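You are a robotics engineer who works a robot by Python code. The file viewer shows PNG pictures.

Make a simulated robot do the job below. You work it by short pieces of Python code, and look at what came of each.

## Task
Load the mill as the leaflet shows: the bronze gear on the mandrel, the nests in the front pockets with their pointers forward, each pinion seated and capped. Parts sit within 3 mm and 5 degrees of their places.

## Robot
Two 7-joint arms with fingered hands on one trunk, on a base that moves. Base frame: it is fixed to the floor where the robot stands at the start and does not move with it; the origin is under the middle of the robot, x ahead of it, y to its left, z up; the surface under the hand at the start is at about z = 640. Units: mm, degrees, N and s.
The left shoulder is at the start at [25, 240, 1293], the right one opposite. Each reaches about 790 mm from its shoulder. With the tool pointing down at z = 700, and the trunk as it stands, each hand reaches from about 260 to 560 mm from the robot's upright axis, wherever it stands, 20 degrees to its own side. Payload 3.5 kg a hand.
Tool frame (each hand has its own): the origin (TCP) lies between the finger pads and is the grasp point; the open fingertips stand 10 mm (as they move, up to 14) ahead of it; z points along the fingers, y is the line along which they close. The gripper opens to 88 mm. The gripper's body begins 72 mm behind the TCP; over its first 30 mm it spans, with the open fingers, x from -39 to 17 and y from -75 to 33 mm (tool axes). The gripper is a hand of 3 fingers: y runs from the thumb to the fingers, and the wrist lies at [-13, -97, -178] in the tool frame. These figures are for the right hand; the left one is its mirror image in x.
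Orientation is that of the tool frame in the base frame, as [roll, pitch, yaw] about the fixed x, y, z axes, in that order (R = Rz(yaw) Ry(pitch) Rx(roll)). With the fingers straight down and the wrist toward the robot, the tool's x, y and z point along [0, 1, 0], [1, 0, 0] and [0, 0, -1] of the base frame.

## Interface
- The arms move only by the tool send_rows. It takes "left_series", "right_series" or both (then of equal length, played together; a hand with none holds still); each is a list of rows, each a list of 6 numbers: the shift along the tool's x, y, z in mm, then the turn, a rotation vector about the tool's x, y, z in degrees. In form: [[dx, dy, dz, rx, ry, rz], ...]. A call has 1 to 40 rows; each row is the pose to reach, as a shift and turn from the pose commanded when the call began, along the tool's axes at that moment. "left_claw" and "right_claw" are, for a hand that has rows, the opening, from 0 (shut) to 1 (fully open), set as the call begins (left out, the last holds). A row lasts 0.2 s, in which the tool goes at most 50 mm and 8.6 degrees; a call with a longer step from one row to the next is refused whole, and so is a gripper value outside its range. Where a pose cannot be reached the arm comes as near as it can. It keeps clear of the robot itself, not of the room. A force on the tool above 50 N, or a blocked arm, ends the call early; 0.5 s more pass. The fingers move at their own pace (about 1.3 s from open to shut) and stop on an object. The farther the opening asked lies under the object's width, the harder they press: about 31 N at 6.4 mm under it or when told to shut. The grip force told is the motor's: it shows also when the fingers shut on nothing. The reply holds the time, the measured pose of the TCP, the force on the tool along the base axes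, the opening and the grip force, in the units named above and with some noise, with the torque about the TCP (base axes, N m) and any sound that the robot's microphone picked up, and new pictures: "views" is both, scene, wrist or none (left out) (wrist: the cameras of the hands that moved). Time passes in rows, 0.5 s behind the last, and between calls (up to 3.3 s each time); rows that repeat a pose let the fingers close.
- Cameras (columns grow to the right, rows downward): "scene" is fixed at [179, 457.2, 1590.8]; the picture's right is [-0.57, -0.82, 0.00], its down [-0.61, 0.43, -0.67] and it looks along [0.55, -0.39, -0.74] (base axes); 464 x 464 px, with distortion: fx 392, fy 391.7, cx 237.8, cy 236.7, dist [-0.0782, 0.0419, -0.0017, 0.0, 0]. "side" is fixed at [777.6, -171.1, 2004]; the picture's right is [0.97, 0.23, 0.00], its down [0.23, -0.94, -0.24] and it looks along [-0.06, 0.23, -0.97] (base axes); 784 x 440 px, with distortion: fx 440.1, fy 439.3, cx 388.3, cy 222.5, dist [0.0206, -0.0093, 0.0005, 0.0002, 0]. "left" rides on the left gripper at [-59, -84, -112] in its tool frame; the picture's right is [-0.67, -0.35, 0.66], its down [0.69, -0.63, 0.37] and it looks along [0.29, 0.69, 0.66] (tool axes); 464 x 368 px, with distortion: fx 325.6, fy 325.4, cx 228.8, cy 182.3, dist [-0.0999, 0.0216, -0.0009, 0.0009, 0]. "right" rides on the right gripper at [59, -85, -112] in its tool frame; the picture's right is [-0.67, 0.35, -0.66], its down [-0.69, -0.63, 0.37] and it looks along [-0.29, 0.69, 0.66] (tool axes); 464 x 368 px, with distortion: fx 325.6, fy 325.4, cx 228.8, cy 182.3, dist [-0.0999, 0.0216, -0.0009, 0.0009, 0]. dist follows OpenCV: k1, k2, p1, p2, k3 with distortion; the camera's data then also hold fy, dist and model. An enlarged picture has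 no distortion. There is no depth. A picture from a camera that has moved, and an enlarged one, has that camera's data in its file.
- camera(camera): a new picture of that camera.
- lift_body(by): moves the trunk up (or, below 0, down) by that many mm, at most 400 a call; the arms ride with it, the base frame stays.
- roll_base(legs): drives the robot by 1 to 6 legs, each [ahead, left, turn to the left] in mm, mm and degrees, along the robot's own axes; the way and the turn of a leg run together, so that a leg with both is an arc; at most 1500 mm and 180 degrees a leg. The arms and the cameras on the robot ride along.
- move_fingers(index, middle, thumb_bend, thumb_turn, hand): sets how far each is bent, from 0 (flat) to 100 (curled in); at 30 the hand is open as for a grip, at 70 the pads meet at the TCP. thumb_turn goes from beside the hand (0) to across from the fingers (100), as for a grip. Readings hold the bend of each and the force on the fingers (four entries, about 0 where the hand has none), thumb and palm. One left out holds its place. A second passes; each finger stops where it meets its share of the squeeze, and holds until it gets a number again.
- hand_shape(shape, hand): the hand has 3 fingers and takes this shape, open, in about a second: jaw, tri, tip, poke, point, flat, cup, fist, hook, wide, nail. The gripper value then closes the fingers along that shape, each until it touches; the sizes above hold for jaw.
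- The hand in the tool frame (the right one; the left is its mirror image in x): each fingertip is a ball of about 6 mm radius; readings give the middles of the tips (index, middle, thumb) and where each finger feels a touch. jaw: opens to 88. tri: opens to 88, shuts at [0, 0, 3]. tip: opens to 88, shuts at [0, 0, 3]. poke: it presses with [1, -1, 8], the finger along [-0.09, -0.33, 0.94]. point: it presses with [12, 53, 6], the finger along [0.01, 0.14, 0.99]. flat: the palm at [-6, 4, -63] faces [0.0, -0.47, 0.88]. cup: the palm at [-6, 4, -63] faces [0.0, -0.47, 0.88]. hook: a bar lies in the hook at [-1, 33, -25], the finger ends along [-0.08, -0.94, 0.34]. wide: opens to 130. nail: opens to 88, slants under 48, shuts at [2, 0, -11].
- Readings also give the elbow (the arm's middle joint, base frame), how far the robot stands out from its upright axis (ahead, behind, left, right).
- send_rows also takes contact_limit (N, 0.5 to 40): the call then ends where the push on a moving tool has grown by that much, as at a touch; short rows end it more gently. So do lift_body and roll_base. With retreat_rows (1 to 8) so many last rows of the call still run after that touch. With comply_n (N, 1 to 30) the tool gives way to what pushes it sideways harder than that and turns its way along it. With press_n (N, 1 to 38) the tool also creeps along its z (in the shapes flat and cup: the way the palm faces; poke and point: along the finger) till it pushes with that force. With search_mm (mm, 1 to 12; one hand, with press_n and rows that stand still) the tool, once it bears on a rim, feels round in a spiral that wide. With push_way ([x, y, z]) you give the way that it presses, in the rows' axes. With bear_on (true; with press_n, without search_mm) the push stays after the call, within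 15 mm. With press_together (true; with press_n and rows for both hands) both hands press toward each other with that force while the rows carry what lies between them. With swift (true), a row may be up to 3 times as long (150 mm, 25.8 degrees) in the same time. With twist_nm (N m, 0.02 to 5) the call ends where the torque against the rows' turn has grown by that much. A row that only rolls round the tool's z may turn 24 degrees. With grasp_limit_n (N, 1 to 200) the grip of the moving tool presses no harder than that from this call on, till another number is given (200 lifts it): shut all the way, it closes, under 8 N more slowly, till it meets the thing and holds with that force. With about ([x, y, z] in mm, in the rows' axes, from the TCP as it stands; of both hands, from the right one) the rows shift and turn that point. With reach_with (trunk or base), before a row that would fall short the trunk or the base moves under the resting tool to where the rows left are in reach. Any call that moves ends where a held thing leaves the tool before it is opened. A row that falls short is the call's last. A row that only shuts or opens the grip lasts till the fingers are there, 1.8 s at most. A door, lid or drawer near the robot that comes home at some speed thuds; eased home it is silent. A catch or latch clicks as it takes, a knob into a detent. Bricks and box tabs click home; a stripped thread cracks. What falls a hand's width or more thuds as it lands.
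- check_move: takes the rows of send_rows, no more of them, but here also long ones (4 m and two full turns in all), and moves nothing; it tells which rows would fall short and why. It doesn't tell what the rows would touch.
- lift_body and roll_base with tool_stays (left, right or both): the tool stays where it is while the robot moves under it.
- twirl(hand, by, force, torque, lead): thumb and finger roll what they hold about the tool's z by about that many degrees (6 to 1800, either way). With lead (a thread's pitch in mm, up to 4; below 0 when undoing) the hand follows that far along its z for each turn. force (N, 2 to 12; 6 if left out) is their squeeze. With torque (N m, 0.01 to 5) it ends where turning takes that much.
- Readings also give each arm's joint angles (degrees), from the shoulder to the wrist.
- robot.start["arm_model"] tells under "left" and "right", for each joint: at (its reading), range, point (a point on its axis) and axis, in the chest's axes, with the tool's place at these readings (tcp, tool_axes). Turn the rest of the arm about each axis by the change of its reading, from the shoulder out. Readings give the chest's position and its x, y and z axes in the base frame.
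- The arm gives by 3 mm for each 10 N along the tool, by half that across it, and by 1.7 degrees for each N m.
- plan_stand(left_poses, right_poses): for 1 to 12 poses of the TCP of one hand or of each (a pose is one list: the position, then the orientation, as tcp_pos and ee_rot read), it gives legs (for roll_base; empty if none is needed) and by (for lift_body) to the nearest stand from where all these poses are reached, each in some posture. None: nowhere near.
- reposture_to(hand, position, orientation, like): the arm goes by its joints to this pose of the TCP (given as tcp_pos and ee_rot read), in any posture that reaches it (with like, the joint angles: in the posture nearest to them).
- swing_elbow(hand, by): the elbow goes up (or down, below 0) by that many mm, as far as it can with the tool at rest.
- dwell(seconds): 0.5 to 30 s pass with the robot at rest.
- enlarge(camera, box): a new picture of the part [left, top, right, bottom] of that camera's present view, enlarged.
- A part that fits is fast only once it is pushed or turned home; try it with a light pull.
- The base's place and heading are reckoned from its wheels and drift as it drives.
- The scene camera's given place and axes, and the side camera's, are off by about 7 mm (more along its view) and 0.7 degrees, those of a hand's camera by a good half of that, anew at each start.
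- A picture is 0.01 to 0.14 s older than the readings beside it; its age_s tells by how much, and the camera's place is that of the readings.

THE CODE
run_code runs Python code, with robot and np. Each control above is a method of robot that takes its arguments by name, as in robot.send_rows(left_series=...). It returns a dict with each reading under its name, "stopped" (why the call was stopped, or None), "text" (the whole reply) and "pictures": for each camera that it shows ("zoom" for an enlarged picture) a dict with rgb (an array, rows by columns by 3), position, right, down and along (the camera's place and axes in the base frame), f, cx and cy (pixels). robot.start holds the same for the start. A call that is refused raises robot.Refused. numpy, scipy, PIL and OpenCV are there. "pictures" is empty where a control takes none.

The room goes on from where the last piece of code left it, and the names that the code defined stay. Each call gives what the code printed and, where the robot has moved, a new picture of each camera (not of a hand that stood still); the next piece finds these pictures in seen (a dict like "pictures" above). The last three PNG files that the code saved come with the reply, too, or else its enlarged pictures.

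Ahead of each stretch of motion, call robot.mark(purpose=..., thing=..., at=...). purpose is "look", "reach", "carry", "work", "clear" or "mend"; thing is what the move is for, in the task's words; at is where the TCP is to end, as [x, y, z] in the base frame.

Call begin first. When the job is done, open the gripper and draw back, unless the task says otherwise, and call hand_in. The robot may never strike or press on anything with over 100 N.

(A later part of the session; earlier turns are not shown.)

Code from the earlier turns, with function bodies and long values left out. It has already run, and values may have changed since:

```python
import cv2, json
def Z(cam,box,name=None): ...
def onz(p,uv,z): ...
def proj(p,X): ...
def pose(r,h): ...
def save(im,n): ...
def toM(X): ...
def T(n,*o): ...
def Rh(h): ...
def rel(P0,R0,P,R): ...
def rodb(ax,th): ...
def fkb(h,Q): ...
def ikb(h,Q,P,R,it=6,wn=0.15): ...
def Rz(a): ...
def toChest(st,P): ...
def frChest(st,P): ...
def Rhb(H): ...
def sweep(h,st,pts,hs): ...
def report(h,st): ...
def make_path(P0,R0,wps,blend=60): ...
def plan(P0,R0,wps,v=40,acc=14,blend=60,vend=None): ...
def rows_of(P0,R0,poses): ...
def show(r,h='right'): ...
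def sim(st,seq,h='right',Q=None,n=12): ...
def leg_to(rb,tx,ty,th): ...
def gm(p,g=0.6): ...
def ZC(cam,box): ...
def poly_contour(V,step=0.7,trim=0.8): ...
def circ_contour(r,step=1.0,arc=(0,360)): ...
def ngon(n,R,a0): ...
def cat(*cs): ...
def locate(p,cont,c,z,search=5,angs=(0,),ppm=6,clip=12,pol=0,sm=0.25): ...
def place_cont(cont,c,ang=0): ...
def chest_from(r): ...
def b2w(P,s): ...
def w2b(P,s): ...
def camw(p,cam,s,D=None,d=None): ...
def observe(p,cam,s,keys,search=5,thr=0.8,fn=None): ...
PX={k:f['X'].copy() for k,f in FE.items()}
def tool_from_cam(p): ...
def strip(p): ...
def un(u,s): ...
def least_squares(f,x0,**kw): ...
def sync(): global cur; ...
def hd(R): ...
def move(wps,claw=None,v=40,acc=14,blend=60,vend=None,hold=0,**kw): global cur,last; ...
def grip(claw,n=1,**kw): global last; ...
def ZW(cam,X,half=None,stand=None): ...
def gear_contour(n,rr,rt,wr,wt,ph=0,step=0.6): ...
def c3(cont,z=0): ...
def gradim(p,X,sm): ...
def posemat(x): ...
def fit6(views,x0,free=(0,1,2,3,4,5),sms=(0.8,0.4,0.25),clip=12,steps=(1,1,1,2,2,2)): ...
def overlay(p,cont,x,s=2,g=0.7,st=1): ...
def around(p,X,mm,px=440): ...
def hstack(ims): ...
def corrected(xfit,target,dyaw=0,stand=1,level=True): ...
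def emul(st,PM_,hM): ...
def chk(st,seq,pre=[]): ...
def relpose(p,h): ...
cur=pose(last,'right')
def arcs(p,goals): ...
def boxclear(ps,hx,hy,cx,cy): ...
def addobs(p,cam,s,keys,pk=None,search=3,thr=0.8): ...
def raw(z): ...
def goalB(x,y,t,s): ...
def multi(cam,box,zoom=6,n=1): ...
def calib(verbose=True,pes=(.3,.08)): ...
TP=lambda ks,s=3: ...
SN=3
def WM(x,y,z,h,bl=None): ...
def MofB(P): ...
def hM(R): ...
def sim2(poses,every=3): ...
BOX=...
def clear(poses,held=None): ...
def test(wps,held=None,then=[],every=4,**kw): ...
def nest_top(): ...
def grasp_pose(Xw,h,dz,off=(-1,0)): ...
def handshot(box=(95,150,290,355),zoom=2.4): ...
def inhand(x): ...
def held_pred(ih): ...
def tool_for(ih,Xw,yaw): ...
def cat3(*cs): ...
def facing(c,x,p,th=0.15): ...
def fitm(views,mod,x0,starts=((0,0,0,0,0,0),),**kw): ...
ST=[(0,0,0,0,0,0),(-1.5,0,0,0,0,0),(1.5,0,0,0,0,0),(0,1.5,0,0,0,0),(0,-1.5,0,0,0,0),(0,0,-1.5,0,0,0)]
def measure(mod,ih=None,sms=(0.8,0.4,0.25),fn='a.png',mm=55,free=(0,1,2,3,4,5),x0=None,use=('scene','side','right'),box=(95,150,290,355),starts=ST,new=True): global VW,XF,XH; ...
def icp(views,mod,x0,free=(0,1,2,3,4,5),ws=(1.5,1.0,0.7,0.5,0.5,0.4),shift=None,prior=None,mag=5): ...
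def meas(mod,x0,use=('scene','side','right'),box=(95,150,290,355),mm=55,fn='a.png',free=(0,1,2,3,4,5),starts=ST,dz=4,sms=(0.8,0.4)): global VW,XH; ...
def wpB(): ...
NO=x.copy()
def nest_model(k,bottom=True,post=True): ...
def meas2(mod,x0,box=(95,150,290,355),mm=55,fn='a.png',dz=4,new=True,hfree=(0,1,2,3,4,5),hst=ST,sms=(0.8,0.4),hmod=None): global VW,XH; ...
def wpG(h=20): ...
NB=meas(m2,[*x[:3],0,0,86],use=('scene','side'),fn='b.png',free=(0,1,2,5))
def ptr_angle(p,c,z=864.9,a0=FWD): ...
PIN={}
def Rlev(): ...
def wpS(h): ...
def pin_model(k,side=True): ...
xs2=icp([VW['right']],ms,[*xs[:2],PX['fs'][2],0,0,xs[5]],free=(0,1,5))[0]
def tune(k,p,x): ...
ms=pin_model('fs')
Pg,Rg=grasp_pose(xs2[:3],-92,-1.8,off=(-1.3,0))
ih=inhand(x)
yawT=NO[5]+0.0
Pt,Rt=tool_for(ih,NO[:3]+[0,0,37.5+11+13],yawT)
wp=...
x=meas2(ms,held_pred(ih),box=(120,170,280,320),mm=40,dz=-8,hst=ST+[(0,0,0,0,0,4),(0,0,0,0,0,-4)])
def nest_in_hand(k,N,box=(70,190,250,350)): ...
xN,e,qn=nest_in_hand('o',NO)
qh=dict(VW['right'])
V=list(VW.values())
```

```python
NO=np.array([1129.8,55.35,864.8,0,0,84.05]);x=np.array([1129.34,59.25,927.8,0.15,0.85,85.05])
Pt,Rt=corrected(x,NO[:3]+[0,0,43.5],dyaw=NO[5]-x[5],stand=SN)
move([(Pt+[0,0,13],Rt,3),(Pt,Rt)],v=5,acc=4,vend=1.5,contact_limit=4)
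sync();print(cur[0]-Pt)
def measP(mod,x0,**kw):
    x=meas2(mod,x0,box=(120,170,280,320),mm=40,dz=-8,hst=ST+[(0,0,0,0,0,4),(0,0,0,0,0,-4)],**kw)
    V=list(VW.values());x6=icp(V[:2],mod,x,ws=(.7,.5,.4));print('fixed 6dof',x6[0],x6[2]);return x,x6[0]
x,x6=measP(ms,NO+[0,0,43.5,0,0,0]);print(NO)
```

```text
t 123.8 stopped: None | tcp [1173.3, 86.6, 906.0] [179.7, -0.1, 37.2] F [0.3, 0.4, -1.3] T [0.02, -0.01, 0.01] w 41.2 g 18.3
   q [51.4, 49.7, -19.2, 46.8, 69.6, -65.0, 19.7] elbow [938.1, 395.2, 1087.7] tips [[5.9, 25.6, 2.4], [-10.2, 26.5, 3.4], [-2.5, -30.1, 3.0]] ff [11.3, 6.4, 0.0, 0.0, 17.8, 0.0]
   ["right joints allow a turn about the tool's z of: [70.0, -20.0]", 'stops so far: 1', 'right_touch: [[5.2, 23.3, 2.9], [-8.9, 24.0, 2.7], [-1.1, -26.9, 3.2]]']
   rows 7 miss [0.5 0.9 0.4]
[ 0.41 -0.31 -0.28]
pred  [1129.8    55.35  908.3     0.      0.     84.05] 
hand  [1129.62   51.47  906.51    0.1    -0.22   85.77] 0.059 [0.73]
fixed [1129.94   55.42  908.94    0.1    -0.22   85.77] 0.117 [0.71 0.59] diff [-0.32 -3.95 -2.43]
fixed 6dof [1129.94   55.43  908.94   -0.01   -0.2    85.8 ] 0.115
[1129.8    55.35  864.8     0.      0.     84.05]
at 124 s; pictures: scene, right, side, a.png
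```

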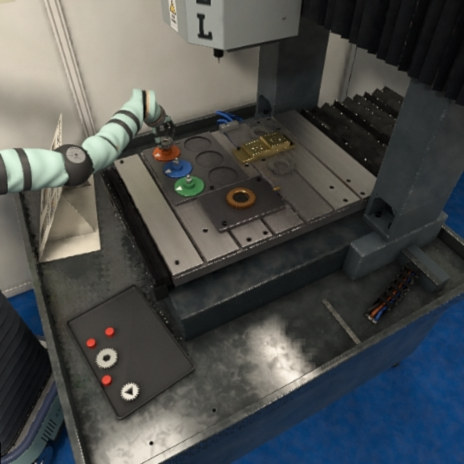

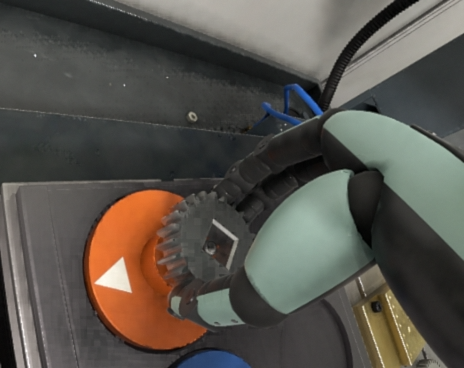

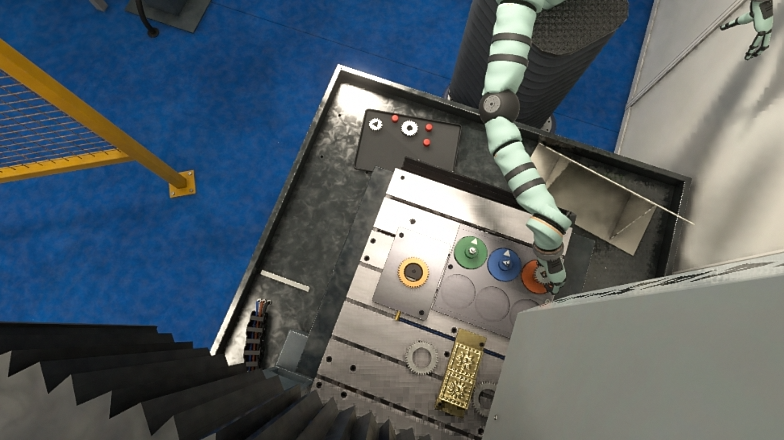

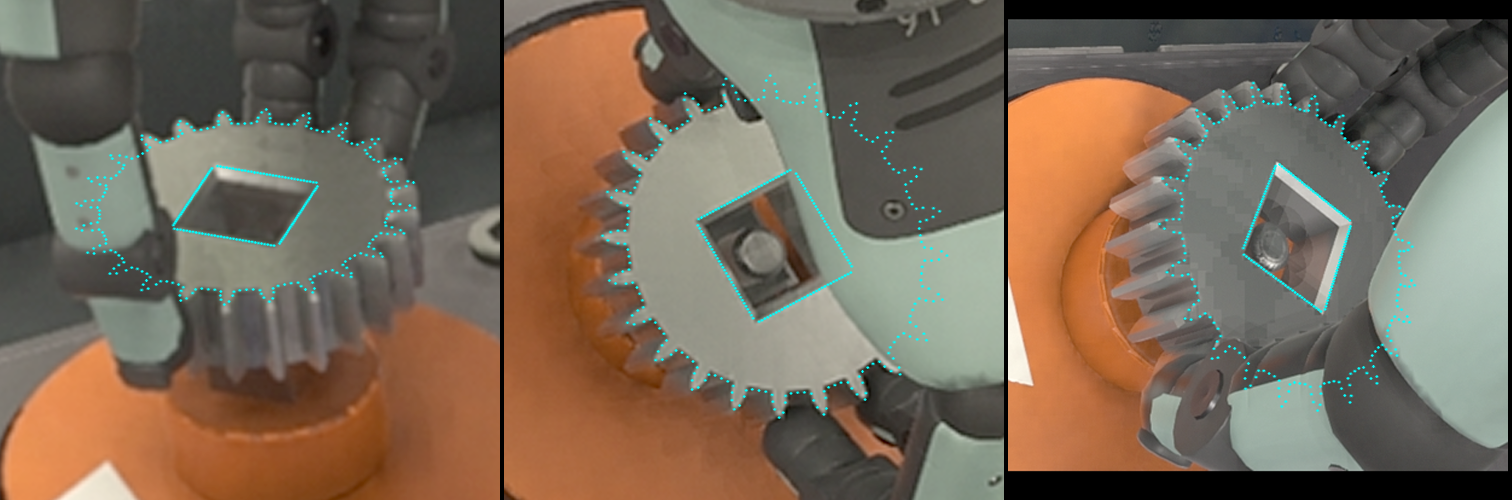

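```python
Pt,Rt=corrected(x6,NO[:3]+[0,0,27],dyaw=NO[5]-x6[5],stand=SN)
move([(Pt+[0,0,14],Rt,1.5),(Pt-[0,0,2.5],Rt)],v=2.5,acc=3,contact_limit=6,hold=1)
sync();print(cur[0]-Pt)
x,x6=measP(ms,NO+[0,0,27+max(0,(cur[0]-Pt)[2]),0,0,0])
NO2=meas(nest_model('o',False,False),NO,use=('scene','side'),fn='b.png',free=(0,1,2,5))
```

```text
t 127.0 stopped: stopped in row 13 (right hand): the force on the tool changed by as much as was asked; the commanded pose now lies on the row's line, as far along as the tool got | tcp [1173.3, 85.7, 890.0] [179.9, -0.3, 35.4] F [-0.3, -0.5, 0.1] T [0.0, 0.03, -0.01] w 41.2 g 17.8
   q [51.6, 48.2, -19.8, 44.0, 67.7, -62.5, 19.8] elbow [947.1, 400.1, 1087.6] tips [[5.9, 25.6, 2.4], [-9.5, 26.4, 3.5], [-0.8, -29.6, 2.8]] ff [11.2, 6.7, 0.0, 0.1, 17.9, 0.0]
   ["right joints allow a turn about the tool's z of: [60.0, -20.0]", 'stops so far: 1', "stopped in row 13 (right hand): the force on the tool changed by as much as was asked; the commanded pose now lies on the row's line, as far along as the tool got", 'right_touch: [[4.6, 23.3, 3.6], [-8.4, 24.1, 3.4], [-1.7, -27.4, 3.2]]']
   rows 13 miss [0.3 0.4 4.3]
[-0.54  0.47  1.09]
pred  [1129.8    55.35  892.89    0.      0.     84.05] 
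hand  [1129.53   50.75  889.2    -0.63    2.3    83.06] 0.101 [0.74]
fixed [1126.     51.87  892.67   -0.63    2.3    83.06] 0.115 [0.41 0.5 ] diff [ 3.53 -1.13 -3.47]
fixed 6dof [1126.     51.87  892.68   -0.43    2.94   83.14] 0.104
pred [1129.8    55.35  864.8     0.      0.     84.05] 
fit  [1129.9    55.36  864.11    0.      0.     81.75] handshift [0. 0. 0.] 0.111 [0.67 0.44]
at 127 s; pictures: scene, right, side, a.png, b.png
```

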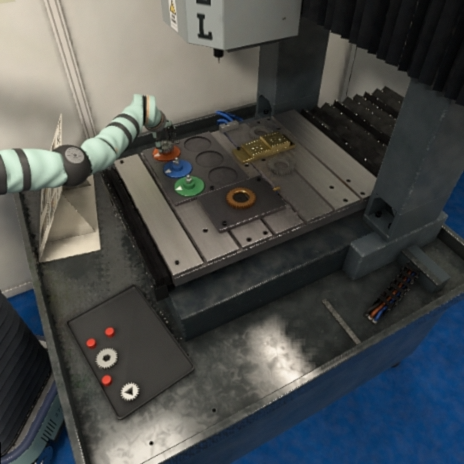

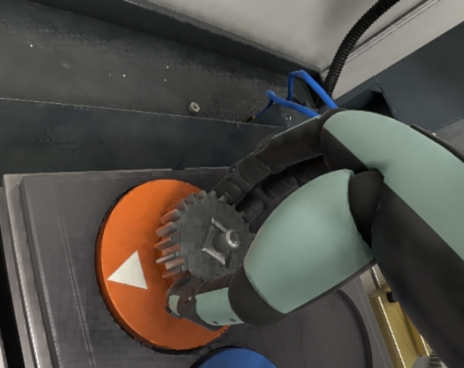

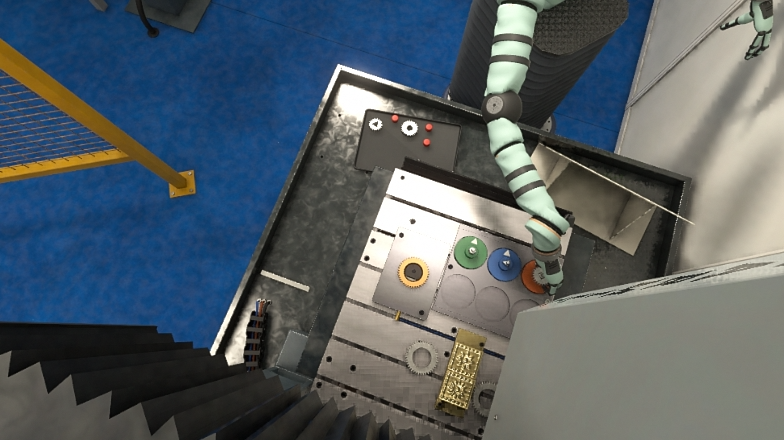

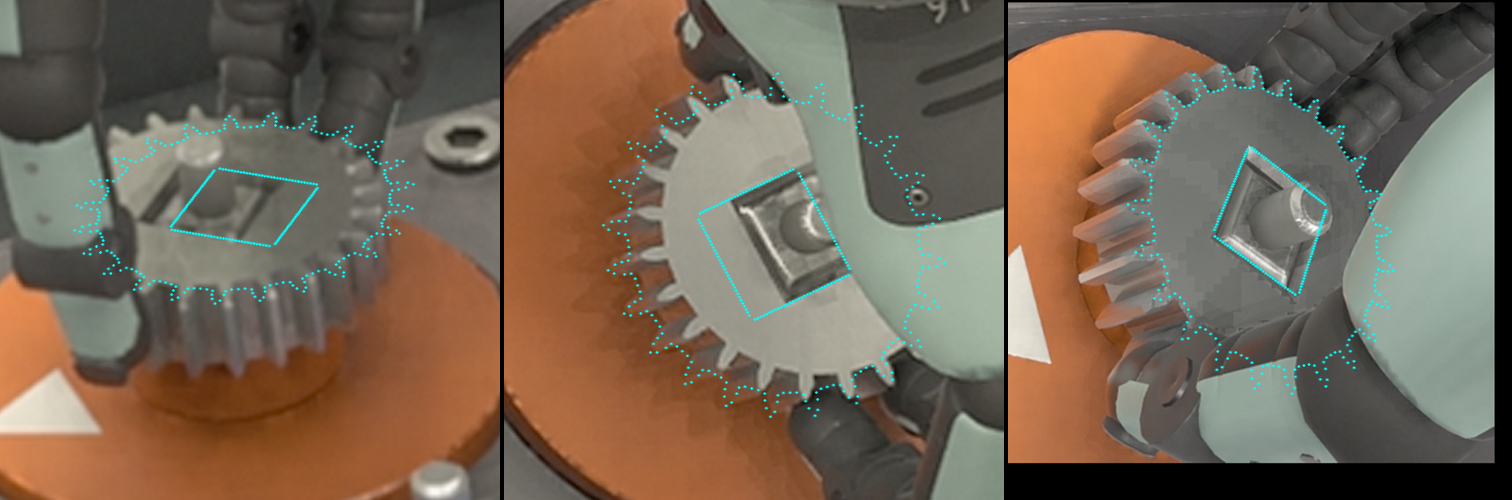

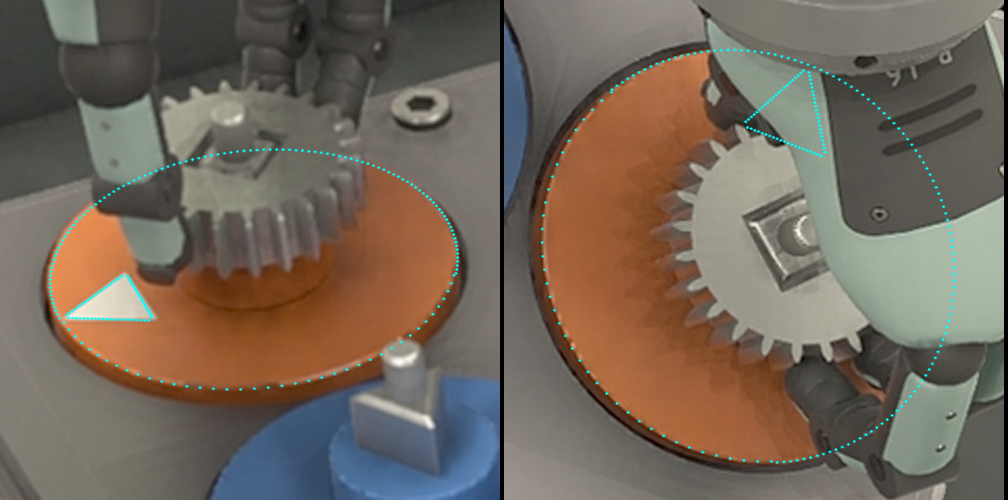

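```python
def fixedP(mod,x0,new=True,fn='a.png',mm=40,dz=-6,yaws=(0,-3,3)):
    global VF
    if new: VF=[ZW(c,np.array(x0[:3])) for c in ('scene','side')]
    st=[(dx,dy,dzz,0,0,a) for a in yaws for dx,dy,dzz in ((0,0,0),(1.5,0,1),(-1.5,0,-1),(0,2,0),(0,-2,0))]
    x,s=fitm(VF,mod,x0,st,sms=(0.8,0.4),free=(0,1,2,5));x,_,m,f=icp(VF,mod,x,free=(0,1,2,5),ws=(.7,.5,.4));x6,_,m6,_=icp(VF,mod,x,ws=(.7,.5,.4))
    print('fixed level',x,m,np.array(f),'\nfixed 6dof ',x6,m6)
    save(hstack([overlay(around(p,x[:3]+[0,0,dz],mm,600),mod(x6,p),x6,1,st=2) for p in VF]),fn);return x6
x6=fixedP(ms,NO+[0,0,27.5,0,0,0])
print('pointer',ptr_angle(VF[0],[1129.9,55.35],864.8));xN,e,qn=nest_in_hand('o',NO);print(xN,ptr_angle(qn,xN,864.8))
```

```text
fixed level [1130.58   55.4   892.68    0.      0.     83.37] 0.129 [0.71 0.61] 
fixed 6dof  [1130.56   55.37  892.72   -0.5     0.69   83.28] 0.105
pointer (np.float64(83.1), 84.7, np.float64(30.77), 1.54)
[1128.8    54.08  864.8     0.      0.     84.05] (np.float64(84.1), 84.4, np.float64(30.78), 2.24)
at 127 s; pictures: a.png
```

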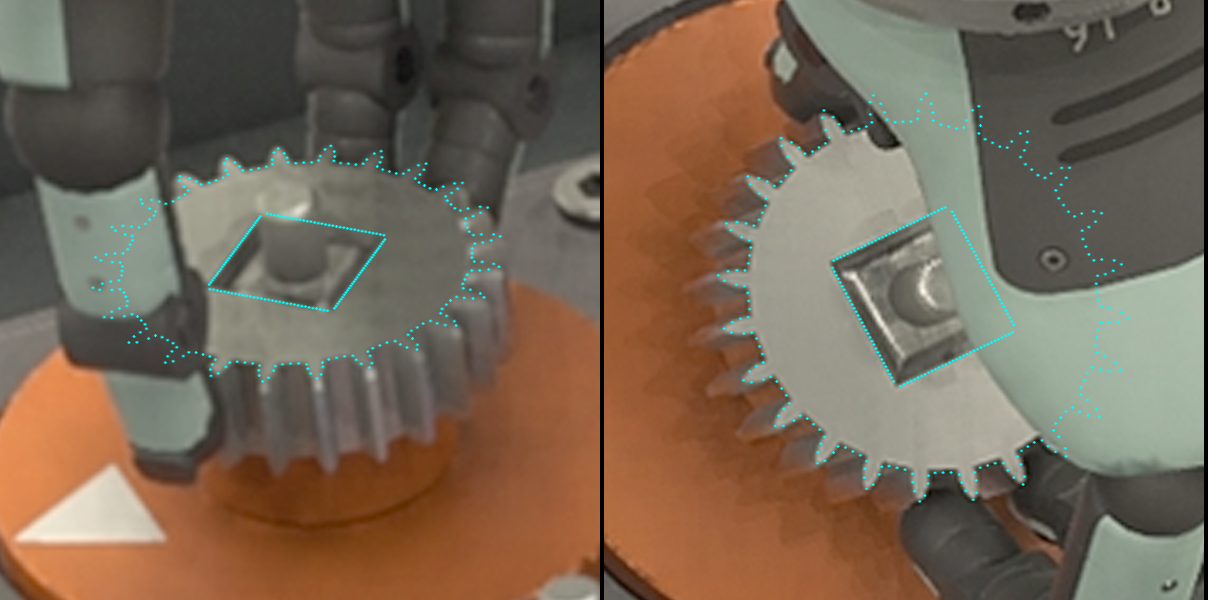

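```python
robot.mark(purpose='work',thing='square pinion',at=[round(v) for v in cur[0]-[0,0,1]])
last=robot.send_rows(right_series=[[0,0,0,0,0,0]]*5,press_n=10);show(last)
sync();print(cur[0])
x6=fixedP(ms,NO+[0,0,27.5,0,0,0]);print('pointer',ptr_angle(VF[0],[1129.9,55.35],864.8))
pz=Z('right',[170,200,270,280]);save(cv2.resize(gm(pz),None,fx=2,fy=2,interpolation=cv2.INTER_CUBIC),'b.png')
```

```text
t 128.3 stopped: None | tcp [1173.3, 86.6, 889.6] [179.8, -0.2, 35.4] F [-1.7, -1.9, 8.1] T [-0.01, 0.03, -0.01] w 41.2 g 17.8
   q [51.9, 47.8, -19.8, 43.1, 67.5, -61.9, 19.3] elbow [949.9, 397.6, 1083.7] tips [[5.9, 25.6, 2.4], [-9.7, 26.7, 3.0], [-0.8, -29.6, 2.8]] ff [10.7, 7.5, 0.0, 0.0, 18.4, 0.0]
   ["right joints allow a turn about the tool's z of: [60.0, -20.0]", 'stops so far: 1', 'right_mean force: [-1.4, -0.55, 6.49]', 'right_touch: [[5.1, 22.6, 3.2], [-8.8, 23.5, 2.8], [-1.2, -27.6, 3.3]]']
[1173.16   85.88  890.24]
fixed level [1130.78   55.43  892.59    0.      0.     83.47] 0.119 [0.69 0.58] 
fixed 6dof  [1130.75   55.44  892.63   -0.39    0.77   83.48] 0.103
pointer (np.float64(82.9), 84.7, np.float64(30.85), 1.55)
at 128 s; pictures: scene, side, a.png, b.png
```

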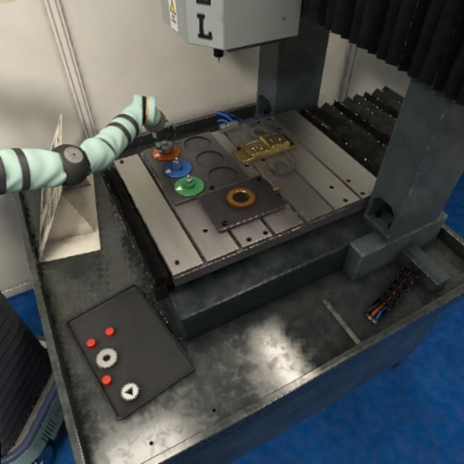

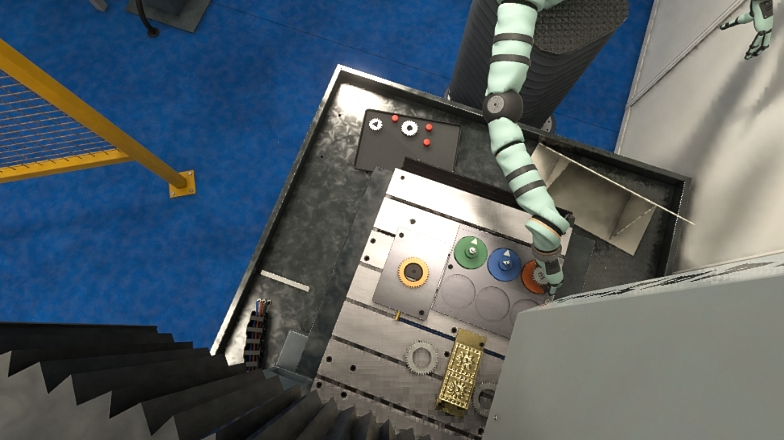

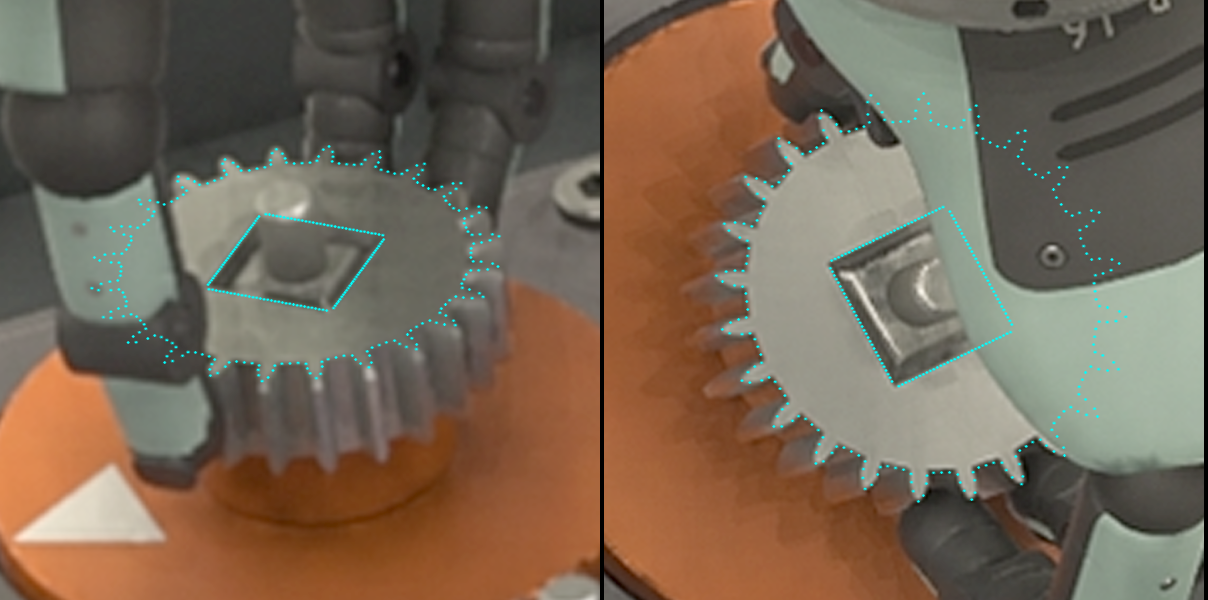

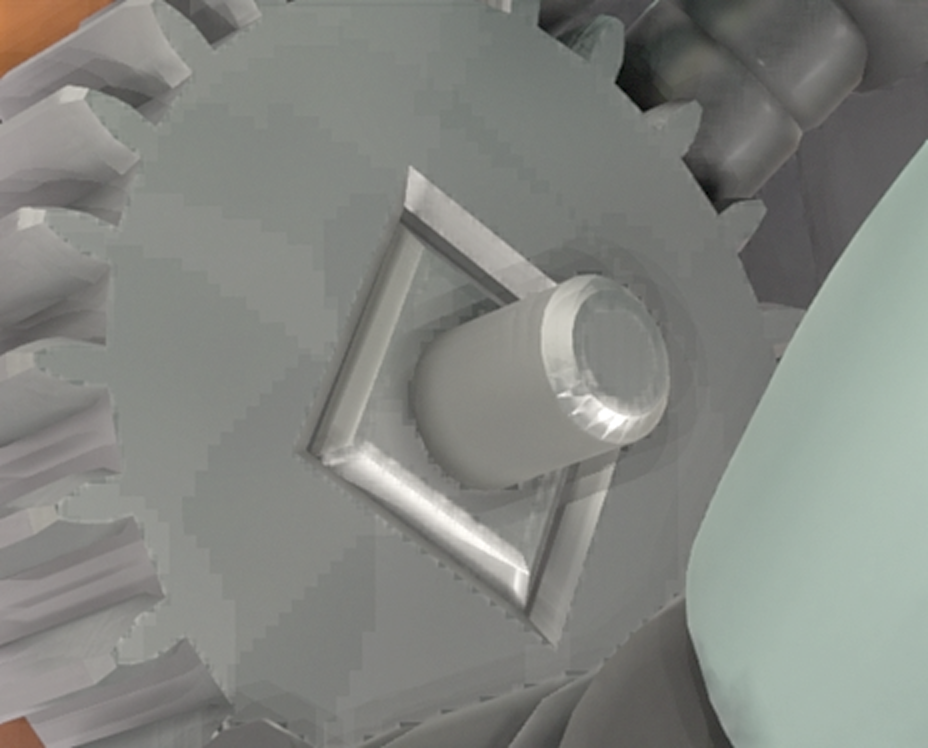

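```python
t_=toM(PX['ft']);print(t_)
def wpT(h=-62): return [(cur[0]+[0,0,52],Rlev(),35),WM(860,285,950,-55,120),WM(610,440,935,-58,90),WM(t_[0]+6,t_[1]-8,770,h,50),WM(t_[0],t_[1],692,h)]
test(wpT(),then=[WM(t_[0],t_[1],655,-62)],every=50,v=42,acc=12,vend=7)
robot.mark(purpose='clear',thing='square pinion',at=[round(v) for v in cur[0]+[0,0,52]])
grip(0.7);sync()
robot.mark(purpose='reach',thing='triangle pinion',at=[round(v) for v in WM(t_[0],t_[1],656,-62)[0]])
move(wpT(),v=42,acc=12,vend=7);sync();print(MofB(cur[0]))
PS=fixedP(ms,NO+[0,0,27.8,0,0,0],fn='b.png');NO2=meas(nest_model('o',False,False),NO,use=('scene','side'),fn='c.png',free=(0,1,2,5));print(ptr_angle(VW['scene'],NO2),ptr_angle(VW['side'],NO2))
PIN['ft']['R']=15.2;mt=pin_model('ft')
xt=meas(mt,[*PX['ft'],0,0,PIN['ft']['a0']],use=('right',),box=(100,190,250,320),free=(0,1,2,5),mm=35,dz=0);print(PX['ft'])
tune('ft',VW['right'],xt)
xt2=icp([VW['right']],mt,[*xt[:2],PX['ft'][2],0,0,xt[5]],free=(0,1,5))[0];print(xt2)
```

```text
[529.29 535.39 658.48]
rows 26 clear {'table': 34, 'plate': 19, 'pins': 10}
0 [1119.  180.  897.] -51 err 0.0 [ 52.  48. -19.  43.  67. -63.  20.] elb [ 874.  476. 1087.] wr [1047.  247. 1075.]
25 [529. 535. 692.] -62 err 0.0 [-29.   7.  71.  80.  93. -77. -52.] elb [643. 833. 945.] wr [472. 615. 870.]
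every row is in reach
t 130.8 stopped: None | tcp [1174.2, 85.7, 890.6] [179.9, -0.3, 35.4] F [-0.2, -0.2, 0.6] T [-0.01, 0.02, -0.01] w 64.5 g 0.1
   q [51.8, 48.0, -19.7, 43.5, 67.7, -62.4, 19.5] elbow [949.7, 398.7, 1085.4] tips [[5.2, 35.6, 3.3], [-9.9, 37.1, 3.4], [0.4, -38.1, 3.2]] ff [0.0, 0.0, 0.1, 0.0, 0.1, 0.0]
   ["right joints allow a turn about the tool's z of: [60.0, -20.0]", 'stops so far: 1', 'right_mean force: [0.06, 0.42, 0.28]']
t 137.0 stopped: None | tcp [608.6, 479.8, 681.6] [179.7, 0.0, 24.1] F [-0.8, -0.5, 0.6] T [-0.02, -0.01, 0.0] w 64.1 g 0.0
   q [-36.9, 11.6, 57.5, 76.9, 99.6, -63.9, -55.8] elbow [712.7, 776.5, 970.6] tips [[5.2, 35.6, 3.3], [-9.9, 37.1, 3.4], [0.4, -38.1, 3.2]] ff [0.0, 0.0, 0.0, 0.1, 0.1, 0.1]
   ["right joints allow a turn about the tool's z of: [220.0, -360.0]", 'stops so far: 1']
   rows 26 miss [ -1.1  -2.2 -10. ]
[528.62 533.31 682.43]
fixed level [1130.8    55.09  892.62    0.      0.     83.08] 0.111 [0.9  0.91] 
fixed 6dof  [1130.81   55.11  892.61   -0.29    0.44   83.05] 0.135
pred [1129.8    55.35  864.8     0.      0.     84.05] 
fit  [1130.72   55.27  864.84    0.      0.     84.08] handshift [0. 0. 0.] 0.085 [0.69 0.77]
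(np.float64(84.4), 84.4, np.float64(30.48), 1.57) (np.float64(84.2), 83.7, np.float64(30.74), 1.18)
pred [585.49 473.28 658.48   0.     0.   -52.4 ] 
fit  [584.05 471.74 656.17   0.     0.   -52.32] handshift [0. 0. 0.] 0.112 [0.96]
[585.49 473.28 658.48]
[14.2 14.3 14.4 14.5 14.6 14.7 14.8 14.9 15.  15.1 15.2 15.3 15.4 15.5 15.6 15.7 15.8 15.9 16.  16.1 16.2 16.3 16.4] [1.88 1.97 1.99 1.97 2.22 2.38 2.46 2.47 2.39 2.24 2.01 1.72 1.72 1.73 1.54 1.52 1.37 1.18 0.97 0.96 0.96 0.95 0.8 ]
[584.39 473.39 658.48   0.     0.   -52.34]
at 137 s; pictures: scene, right, side, b.png, c.png, a.png
```

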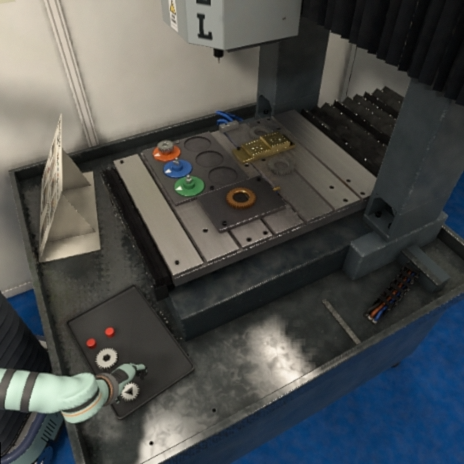

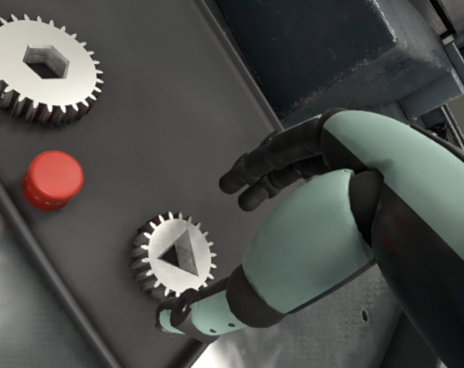

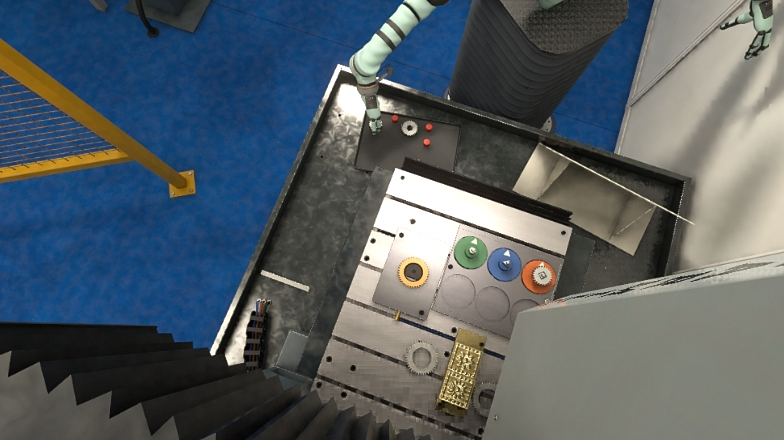

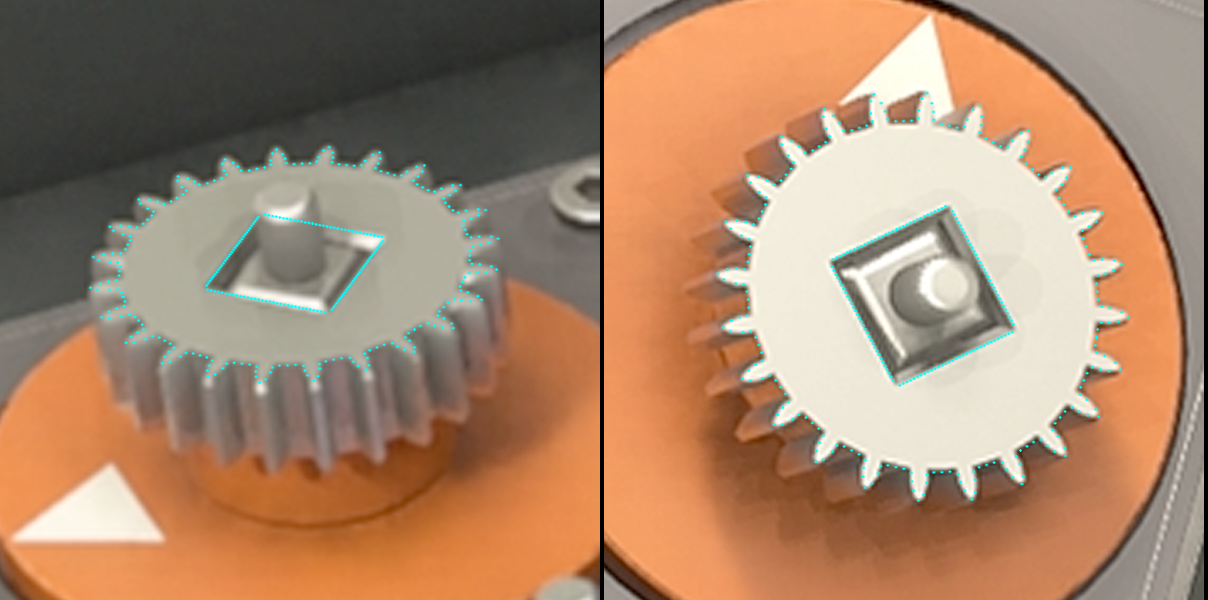

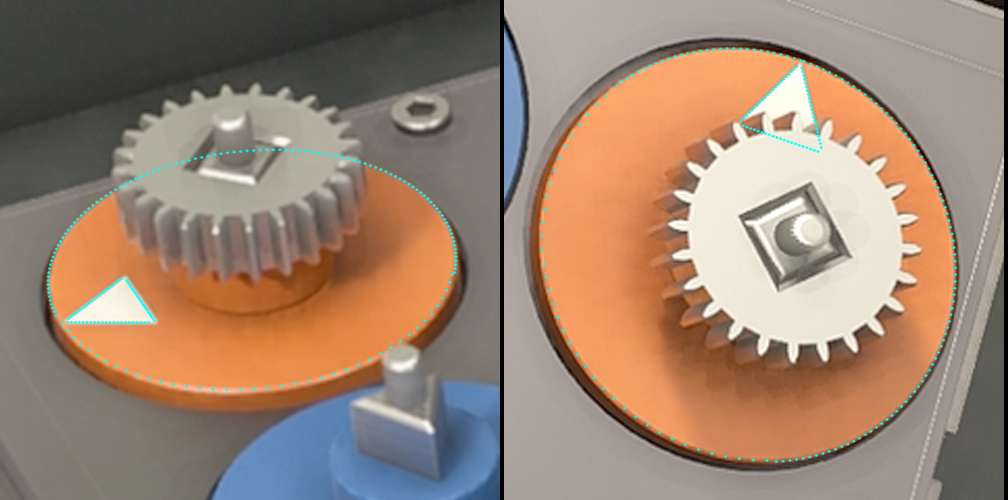

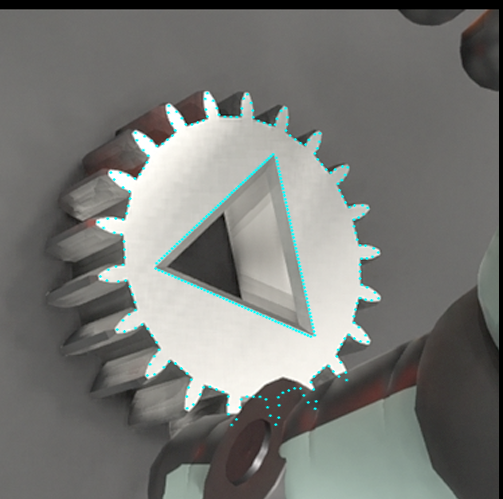

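```python
print(last['chest position'],last['trunk travel left (down, up)'])
NO=NO2.copy();PIN['fs']['R']=12.0;PIN['ft']['R']=14.9;PIN['fh']['R']=11.4
def pin_model(k):
    d=PIN[k];hc=poly_contour(ngon(d['n'],d['R'],0),0.25,0.5);gc_=gear_contour(d['nt'],d['rt']-3.9,d['rt'],0.95,0.3,d['ph'],0.5)
    C=c3(cat(hc,gc_));return lambda x,p:C
ms=pin_model('fs');mt=pin_model('ft');print(icp([VW['right']],mt,xt,free=(0,1,2,5))[::2])
Pg,Rg=grasp_pose(np.array([584.6,473.3,PX['ft'][2]]),-62,-1.8,off=(-1.5,0))
move([(Pg+[0,0,14],Rg,8),(Pg,Rg)],v=12,acc=8,vend=3,contact_limit=8)
print(pose(last,'right')[0]-Pg)
```

```text
[1043.2, 889.4, 1193.6] [-270.0, 185.0]
(array([584.37, 473.25, 658.3 ,   0.  ,   0.  , -52.28]), 0.1)
t 138.8 stopped: None | tcp [610.6, 485.6, 659.0] [-179.8, 0.0, 24.0] F [0.3, -0.3, -0.1] T [0.0, 0.0, 0.0] w 64.1 g 0.1
   q [-34.5, 11.4, 57.6, 71.9, 99.3, -62.4, -60.7] elbow [719.9, 769.8, 962.4] tips [[5.2, 35.6, 3.3], [-9.9, 37.1, 3.4], [0.4, -38.1, 3.2]] ff [0.1, 0.1, 0.0, 0.0, 0.0, 0.0]
   ["right joints allow a turn about the tool's z of: [220.0, -360.0]", 'stops so far: 1']
   rows 5 miss [0.4 3.  2.7]
[0.44 2.97 2.68]
at 139 s; pictures: scene, right, side
```

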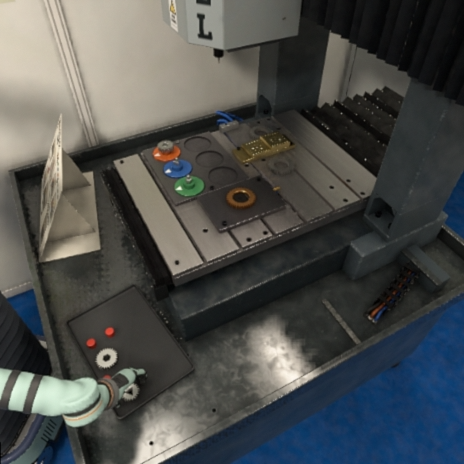

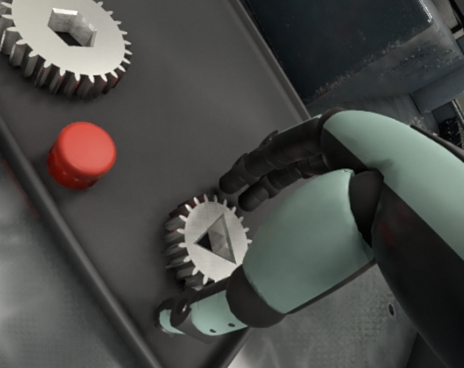

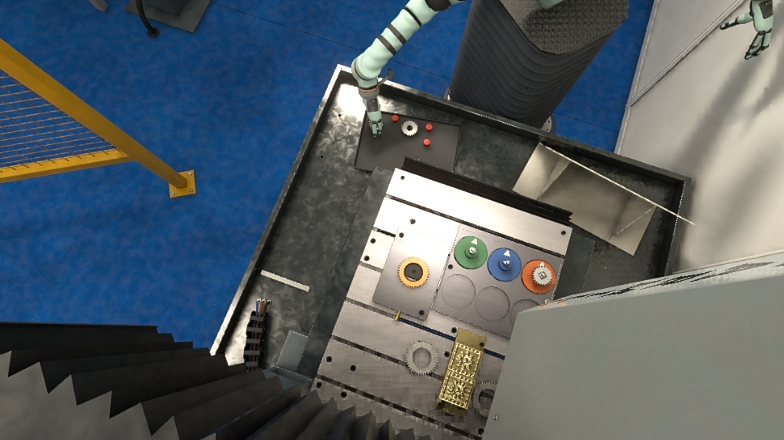

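```python
sync();d=cur[0]-Pg;print('settled',d,'left',last['left_tcp_pos'],last['left_wrist_force'],last['left_elbow'])
if d[2]>1.2 or np.hypot(d[0],d[1])>2:
    move([(Pg,Rg)],v=3,acc=3,contact_limit=8)
grip(0.0,grasp_limit_n=18)
sync();print(cur[0]-Pg)
x=meas(mt,xt2,use=('right',),box=(120,170,280,320),mm=35,dz=0,starts=ST+[(0,0,0,0,0,4),(0,0,0,0,0,-4)]);ih=inhand(x);print(ih[0])
Pt,Rt=tool_for(ih,NB[:3]+[0,0,37.5+16+13.5],NB[5]+90-240);print(MofB(Pt),hM(Rt))
wp=[(cur[0]+[0,0,45],cur[1],25),WM(548,515,790,-62,60),WM(610,435,945,-64,70),WM(850,275,955,-68,120),(Pt+[0,0,18],Rt,18),(Pt,Rt)]
test(wp,held=(26,12),then=[(Pt-[0,0,40],Rt)],v=42,acc=11,vend=5,every=50)
```

```text
settled [0.69 1.69 1.98] left [1502.3, 801.8, 999.3] [0.4, 0.1, 0.2] [1517.4, 1153.6, 1150.7]
t 139.7 stopped: None | tcp [610.5, 482.1, 656.0] [-179.8, 0.0, 24.0] F [0.1, 0.2, -0.9] T [-0.01, 0.0, 0.0] w 64.1 g 0.0
   q [-34.1, 11.8, 57.6, 71.1, 99.2, -62.3, -61.0] elbow [719.5, 765.4, 963.8] tips [[5.2, 35.6, 3.3], [-9.9, 37.1, 3.4], [0.4, -38.1, 3.2]] ff [0.1, 0.0, 0.1, 0.1, 0.0, 0.0]
   ["right joints allow a turn about the tool's z of: [220.0, -360.0]", 'stops so far: 1']
   rows 2 miss [ 0.3 -0.5 -0.3]
t 141.5 stopped: None | tcp [610.4, 482.4, 655.7] [-179.7, 0.0, 24.0] F [-0.2, -0.3, -0.1] T [0.01, 0.04, -0.02] w 36.5 g 18.1
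   q [-34.0, 11.7, 57.6, 71.1, 99.2, -62.3, -61.0] elbow [720.3, 767.3, 962.3] tips [[4.5, 23.3, 3.5], [-9.7, 21.9, 3.3], [0.2, -28.8, 2.7]] ff [10.8, 6.0, 0.0, 0.0, 17.3, 0.0]
   ["right joints allow a turn about the tool's z of: [220.0, -360.0]", 'stops so far: 1', 'right_mean force: [-0.02, 0.11, -0.05]', 'right_touch: [[4.8, 18.9, 3.4], [-7.5, 18.8, 3.0], [0.1, -25.4, 1.6]]']
[ 1.14 -1.54  0.1 ]
pred [584.39 473.39 658.48   0.     0.   -52.34] 
fit  [585.31 472.88 658.17  -0.77  -0.16 -51.41] handshift [0. 0. 0.] 0.098 [0.87]
[-1.42 -1.22 -1.38]
[1026.91  179.62  930.5 ] -74.62557318466695
rows 26 clear {'table': 26, 'plate': 11, 'pins': 0}
0 [531. 535. 663.] -62 err 0.0 [-34.  11.  58.  73.  98. -63. -59.] elb [617. 832. 963.] wr [474. 614. 841.]
25 [1027.  180.  931.] -75 err 0.0 [ 39.  47.   5.  66.  50. -89.  51.] elb [ 823.  492. 1045.] wr [ 989.  267. 1110.]
every row is in reach
at 142 s; pictures: scene, right, side, a.png
```

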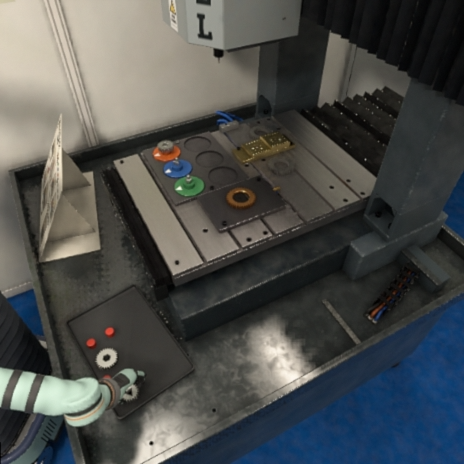

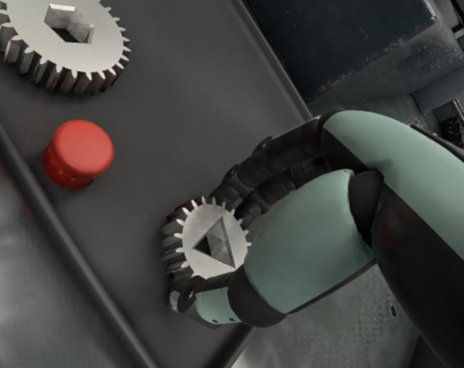

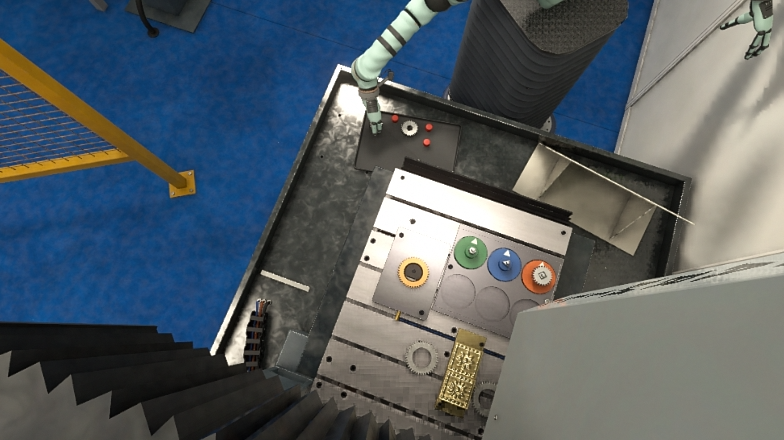

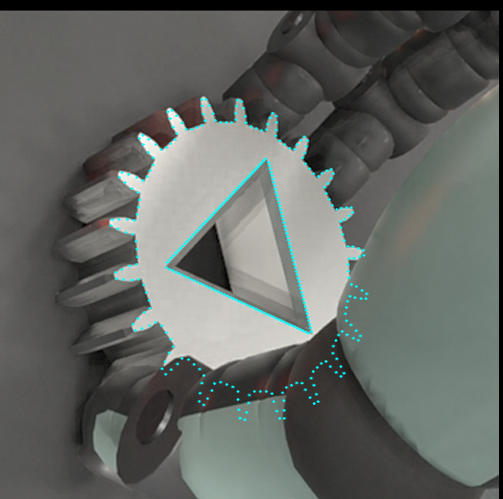

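```python
robot.mark(purpose='carry',thing='triangle pinion',at=[round(v) for v in Pt-[0,0,39]])
move(wp,v=42,acc=11,vend=5)
sync();x0=held_pred(ih);print('pred',x0)
XH=meas(mt,x0,use=('right',),box=(120,170,280,320),mm=35,dz=0,starts=ST+[(0,0,0,0,0,4),(0,0,0,0,0,-4)],fn='b.png')
x6=fixedP(mt,XH+[0,1.5,0,0,0,0],yaws=(0,));print('nest',NB,NB[5]-150)
```

```text
t 147.9 stopped: None | tcp [1081.2, 94.9, 932.7] [-179.1, -0.1, 11.7] F [0.4, 1.1, -0.6] T [0.01, 0.0, 0.04] w 35.3 g 18.0
   q [37.5, 56.9, -9.7, 68.4, 60.7, -83.1, 58.0] elbow [867.5, 405.6, 1075.5] tips [[4.5, 21.8, 3.6], [-9.7, 21.9, 3.3], [0.2, -28.8, 2.7]] ff [10.9, 7.2, 0.1, 0.0, 17.5, 0.1]
   ["right joints allow a turn about the tool's z of: [70.0, -60.0]", 'stops so far: 1', 'right_touch: [[5.0, 19.6, 2.9], [-8.2, 19.1, 2.8], [-1.2, -25.5, 1.4]]']
   rows 26 miss [0.1 2.7 2.6]
pred [1038.25   68.4   933.5    -0.16    0.16  -63.75]
pred [1038.25   68.4   933.5    -0.16    0.16  -63.75] 
fit  [1037.57   68.04  933.03    0.07    0.45  -63.33] handshift [0. 0. 0.] 0.051 [0.83]
fixed level [1039.46   69.5   934.13    0.07    0.45  -63.57] 0.107 [0.84 0.53] 
fixed 6dof  [1039.44   69.52  934.18    0.65    0.39  -63.39] 0.106
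nest [1038.92   65.39  864.9     0.      0.     86.02] -63.98456474357293
at 148 s; pictures: scene, right, side, b.png, a.png
```

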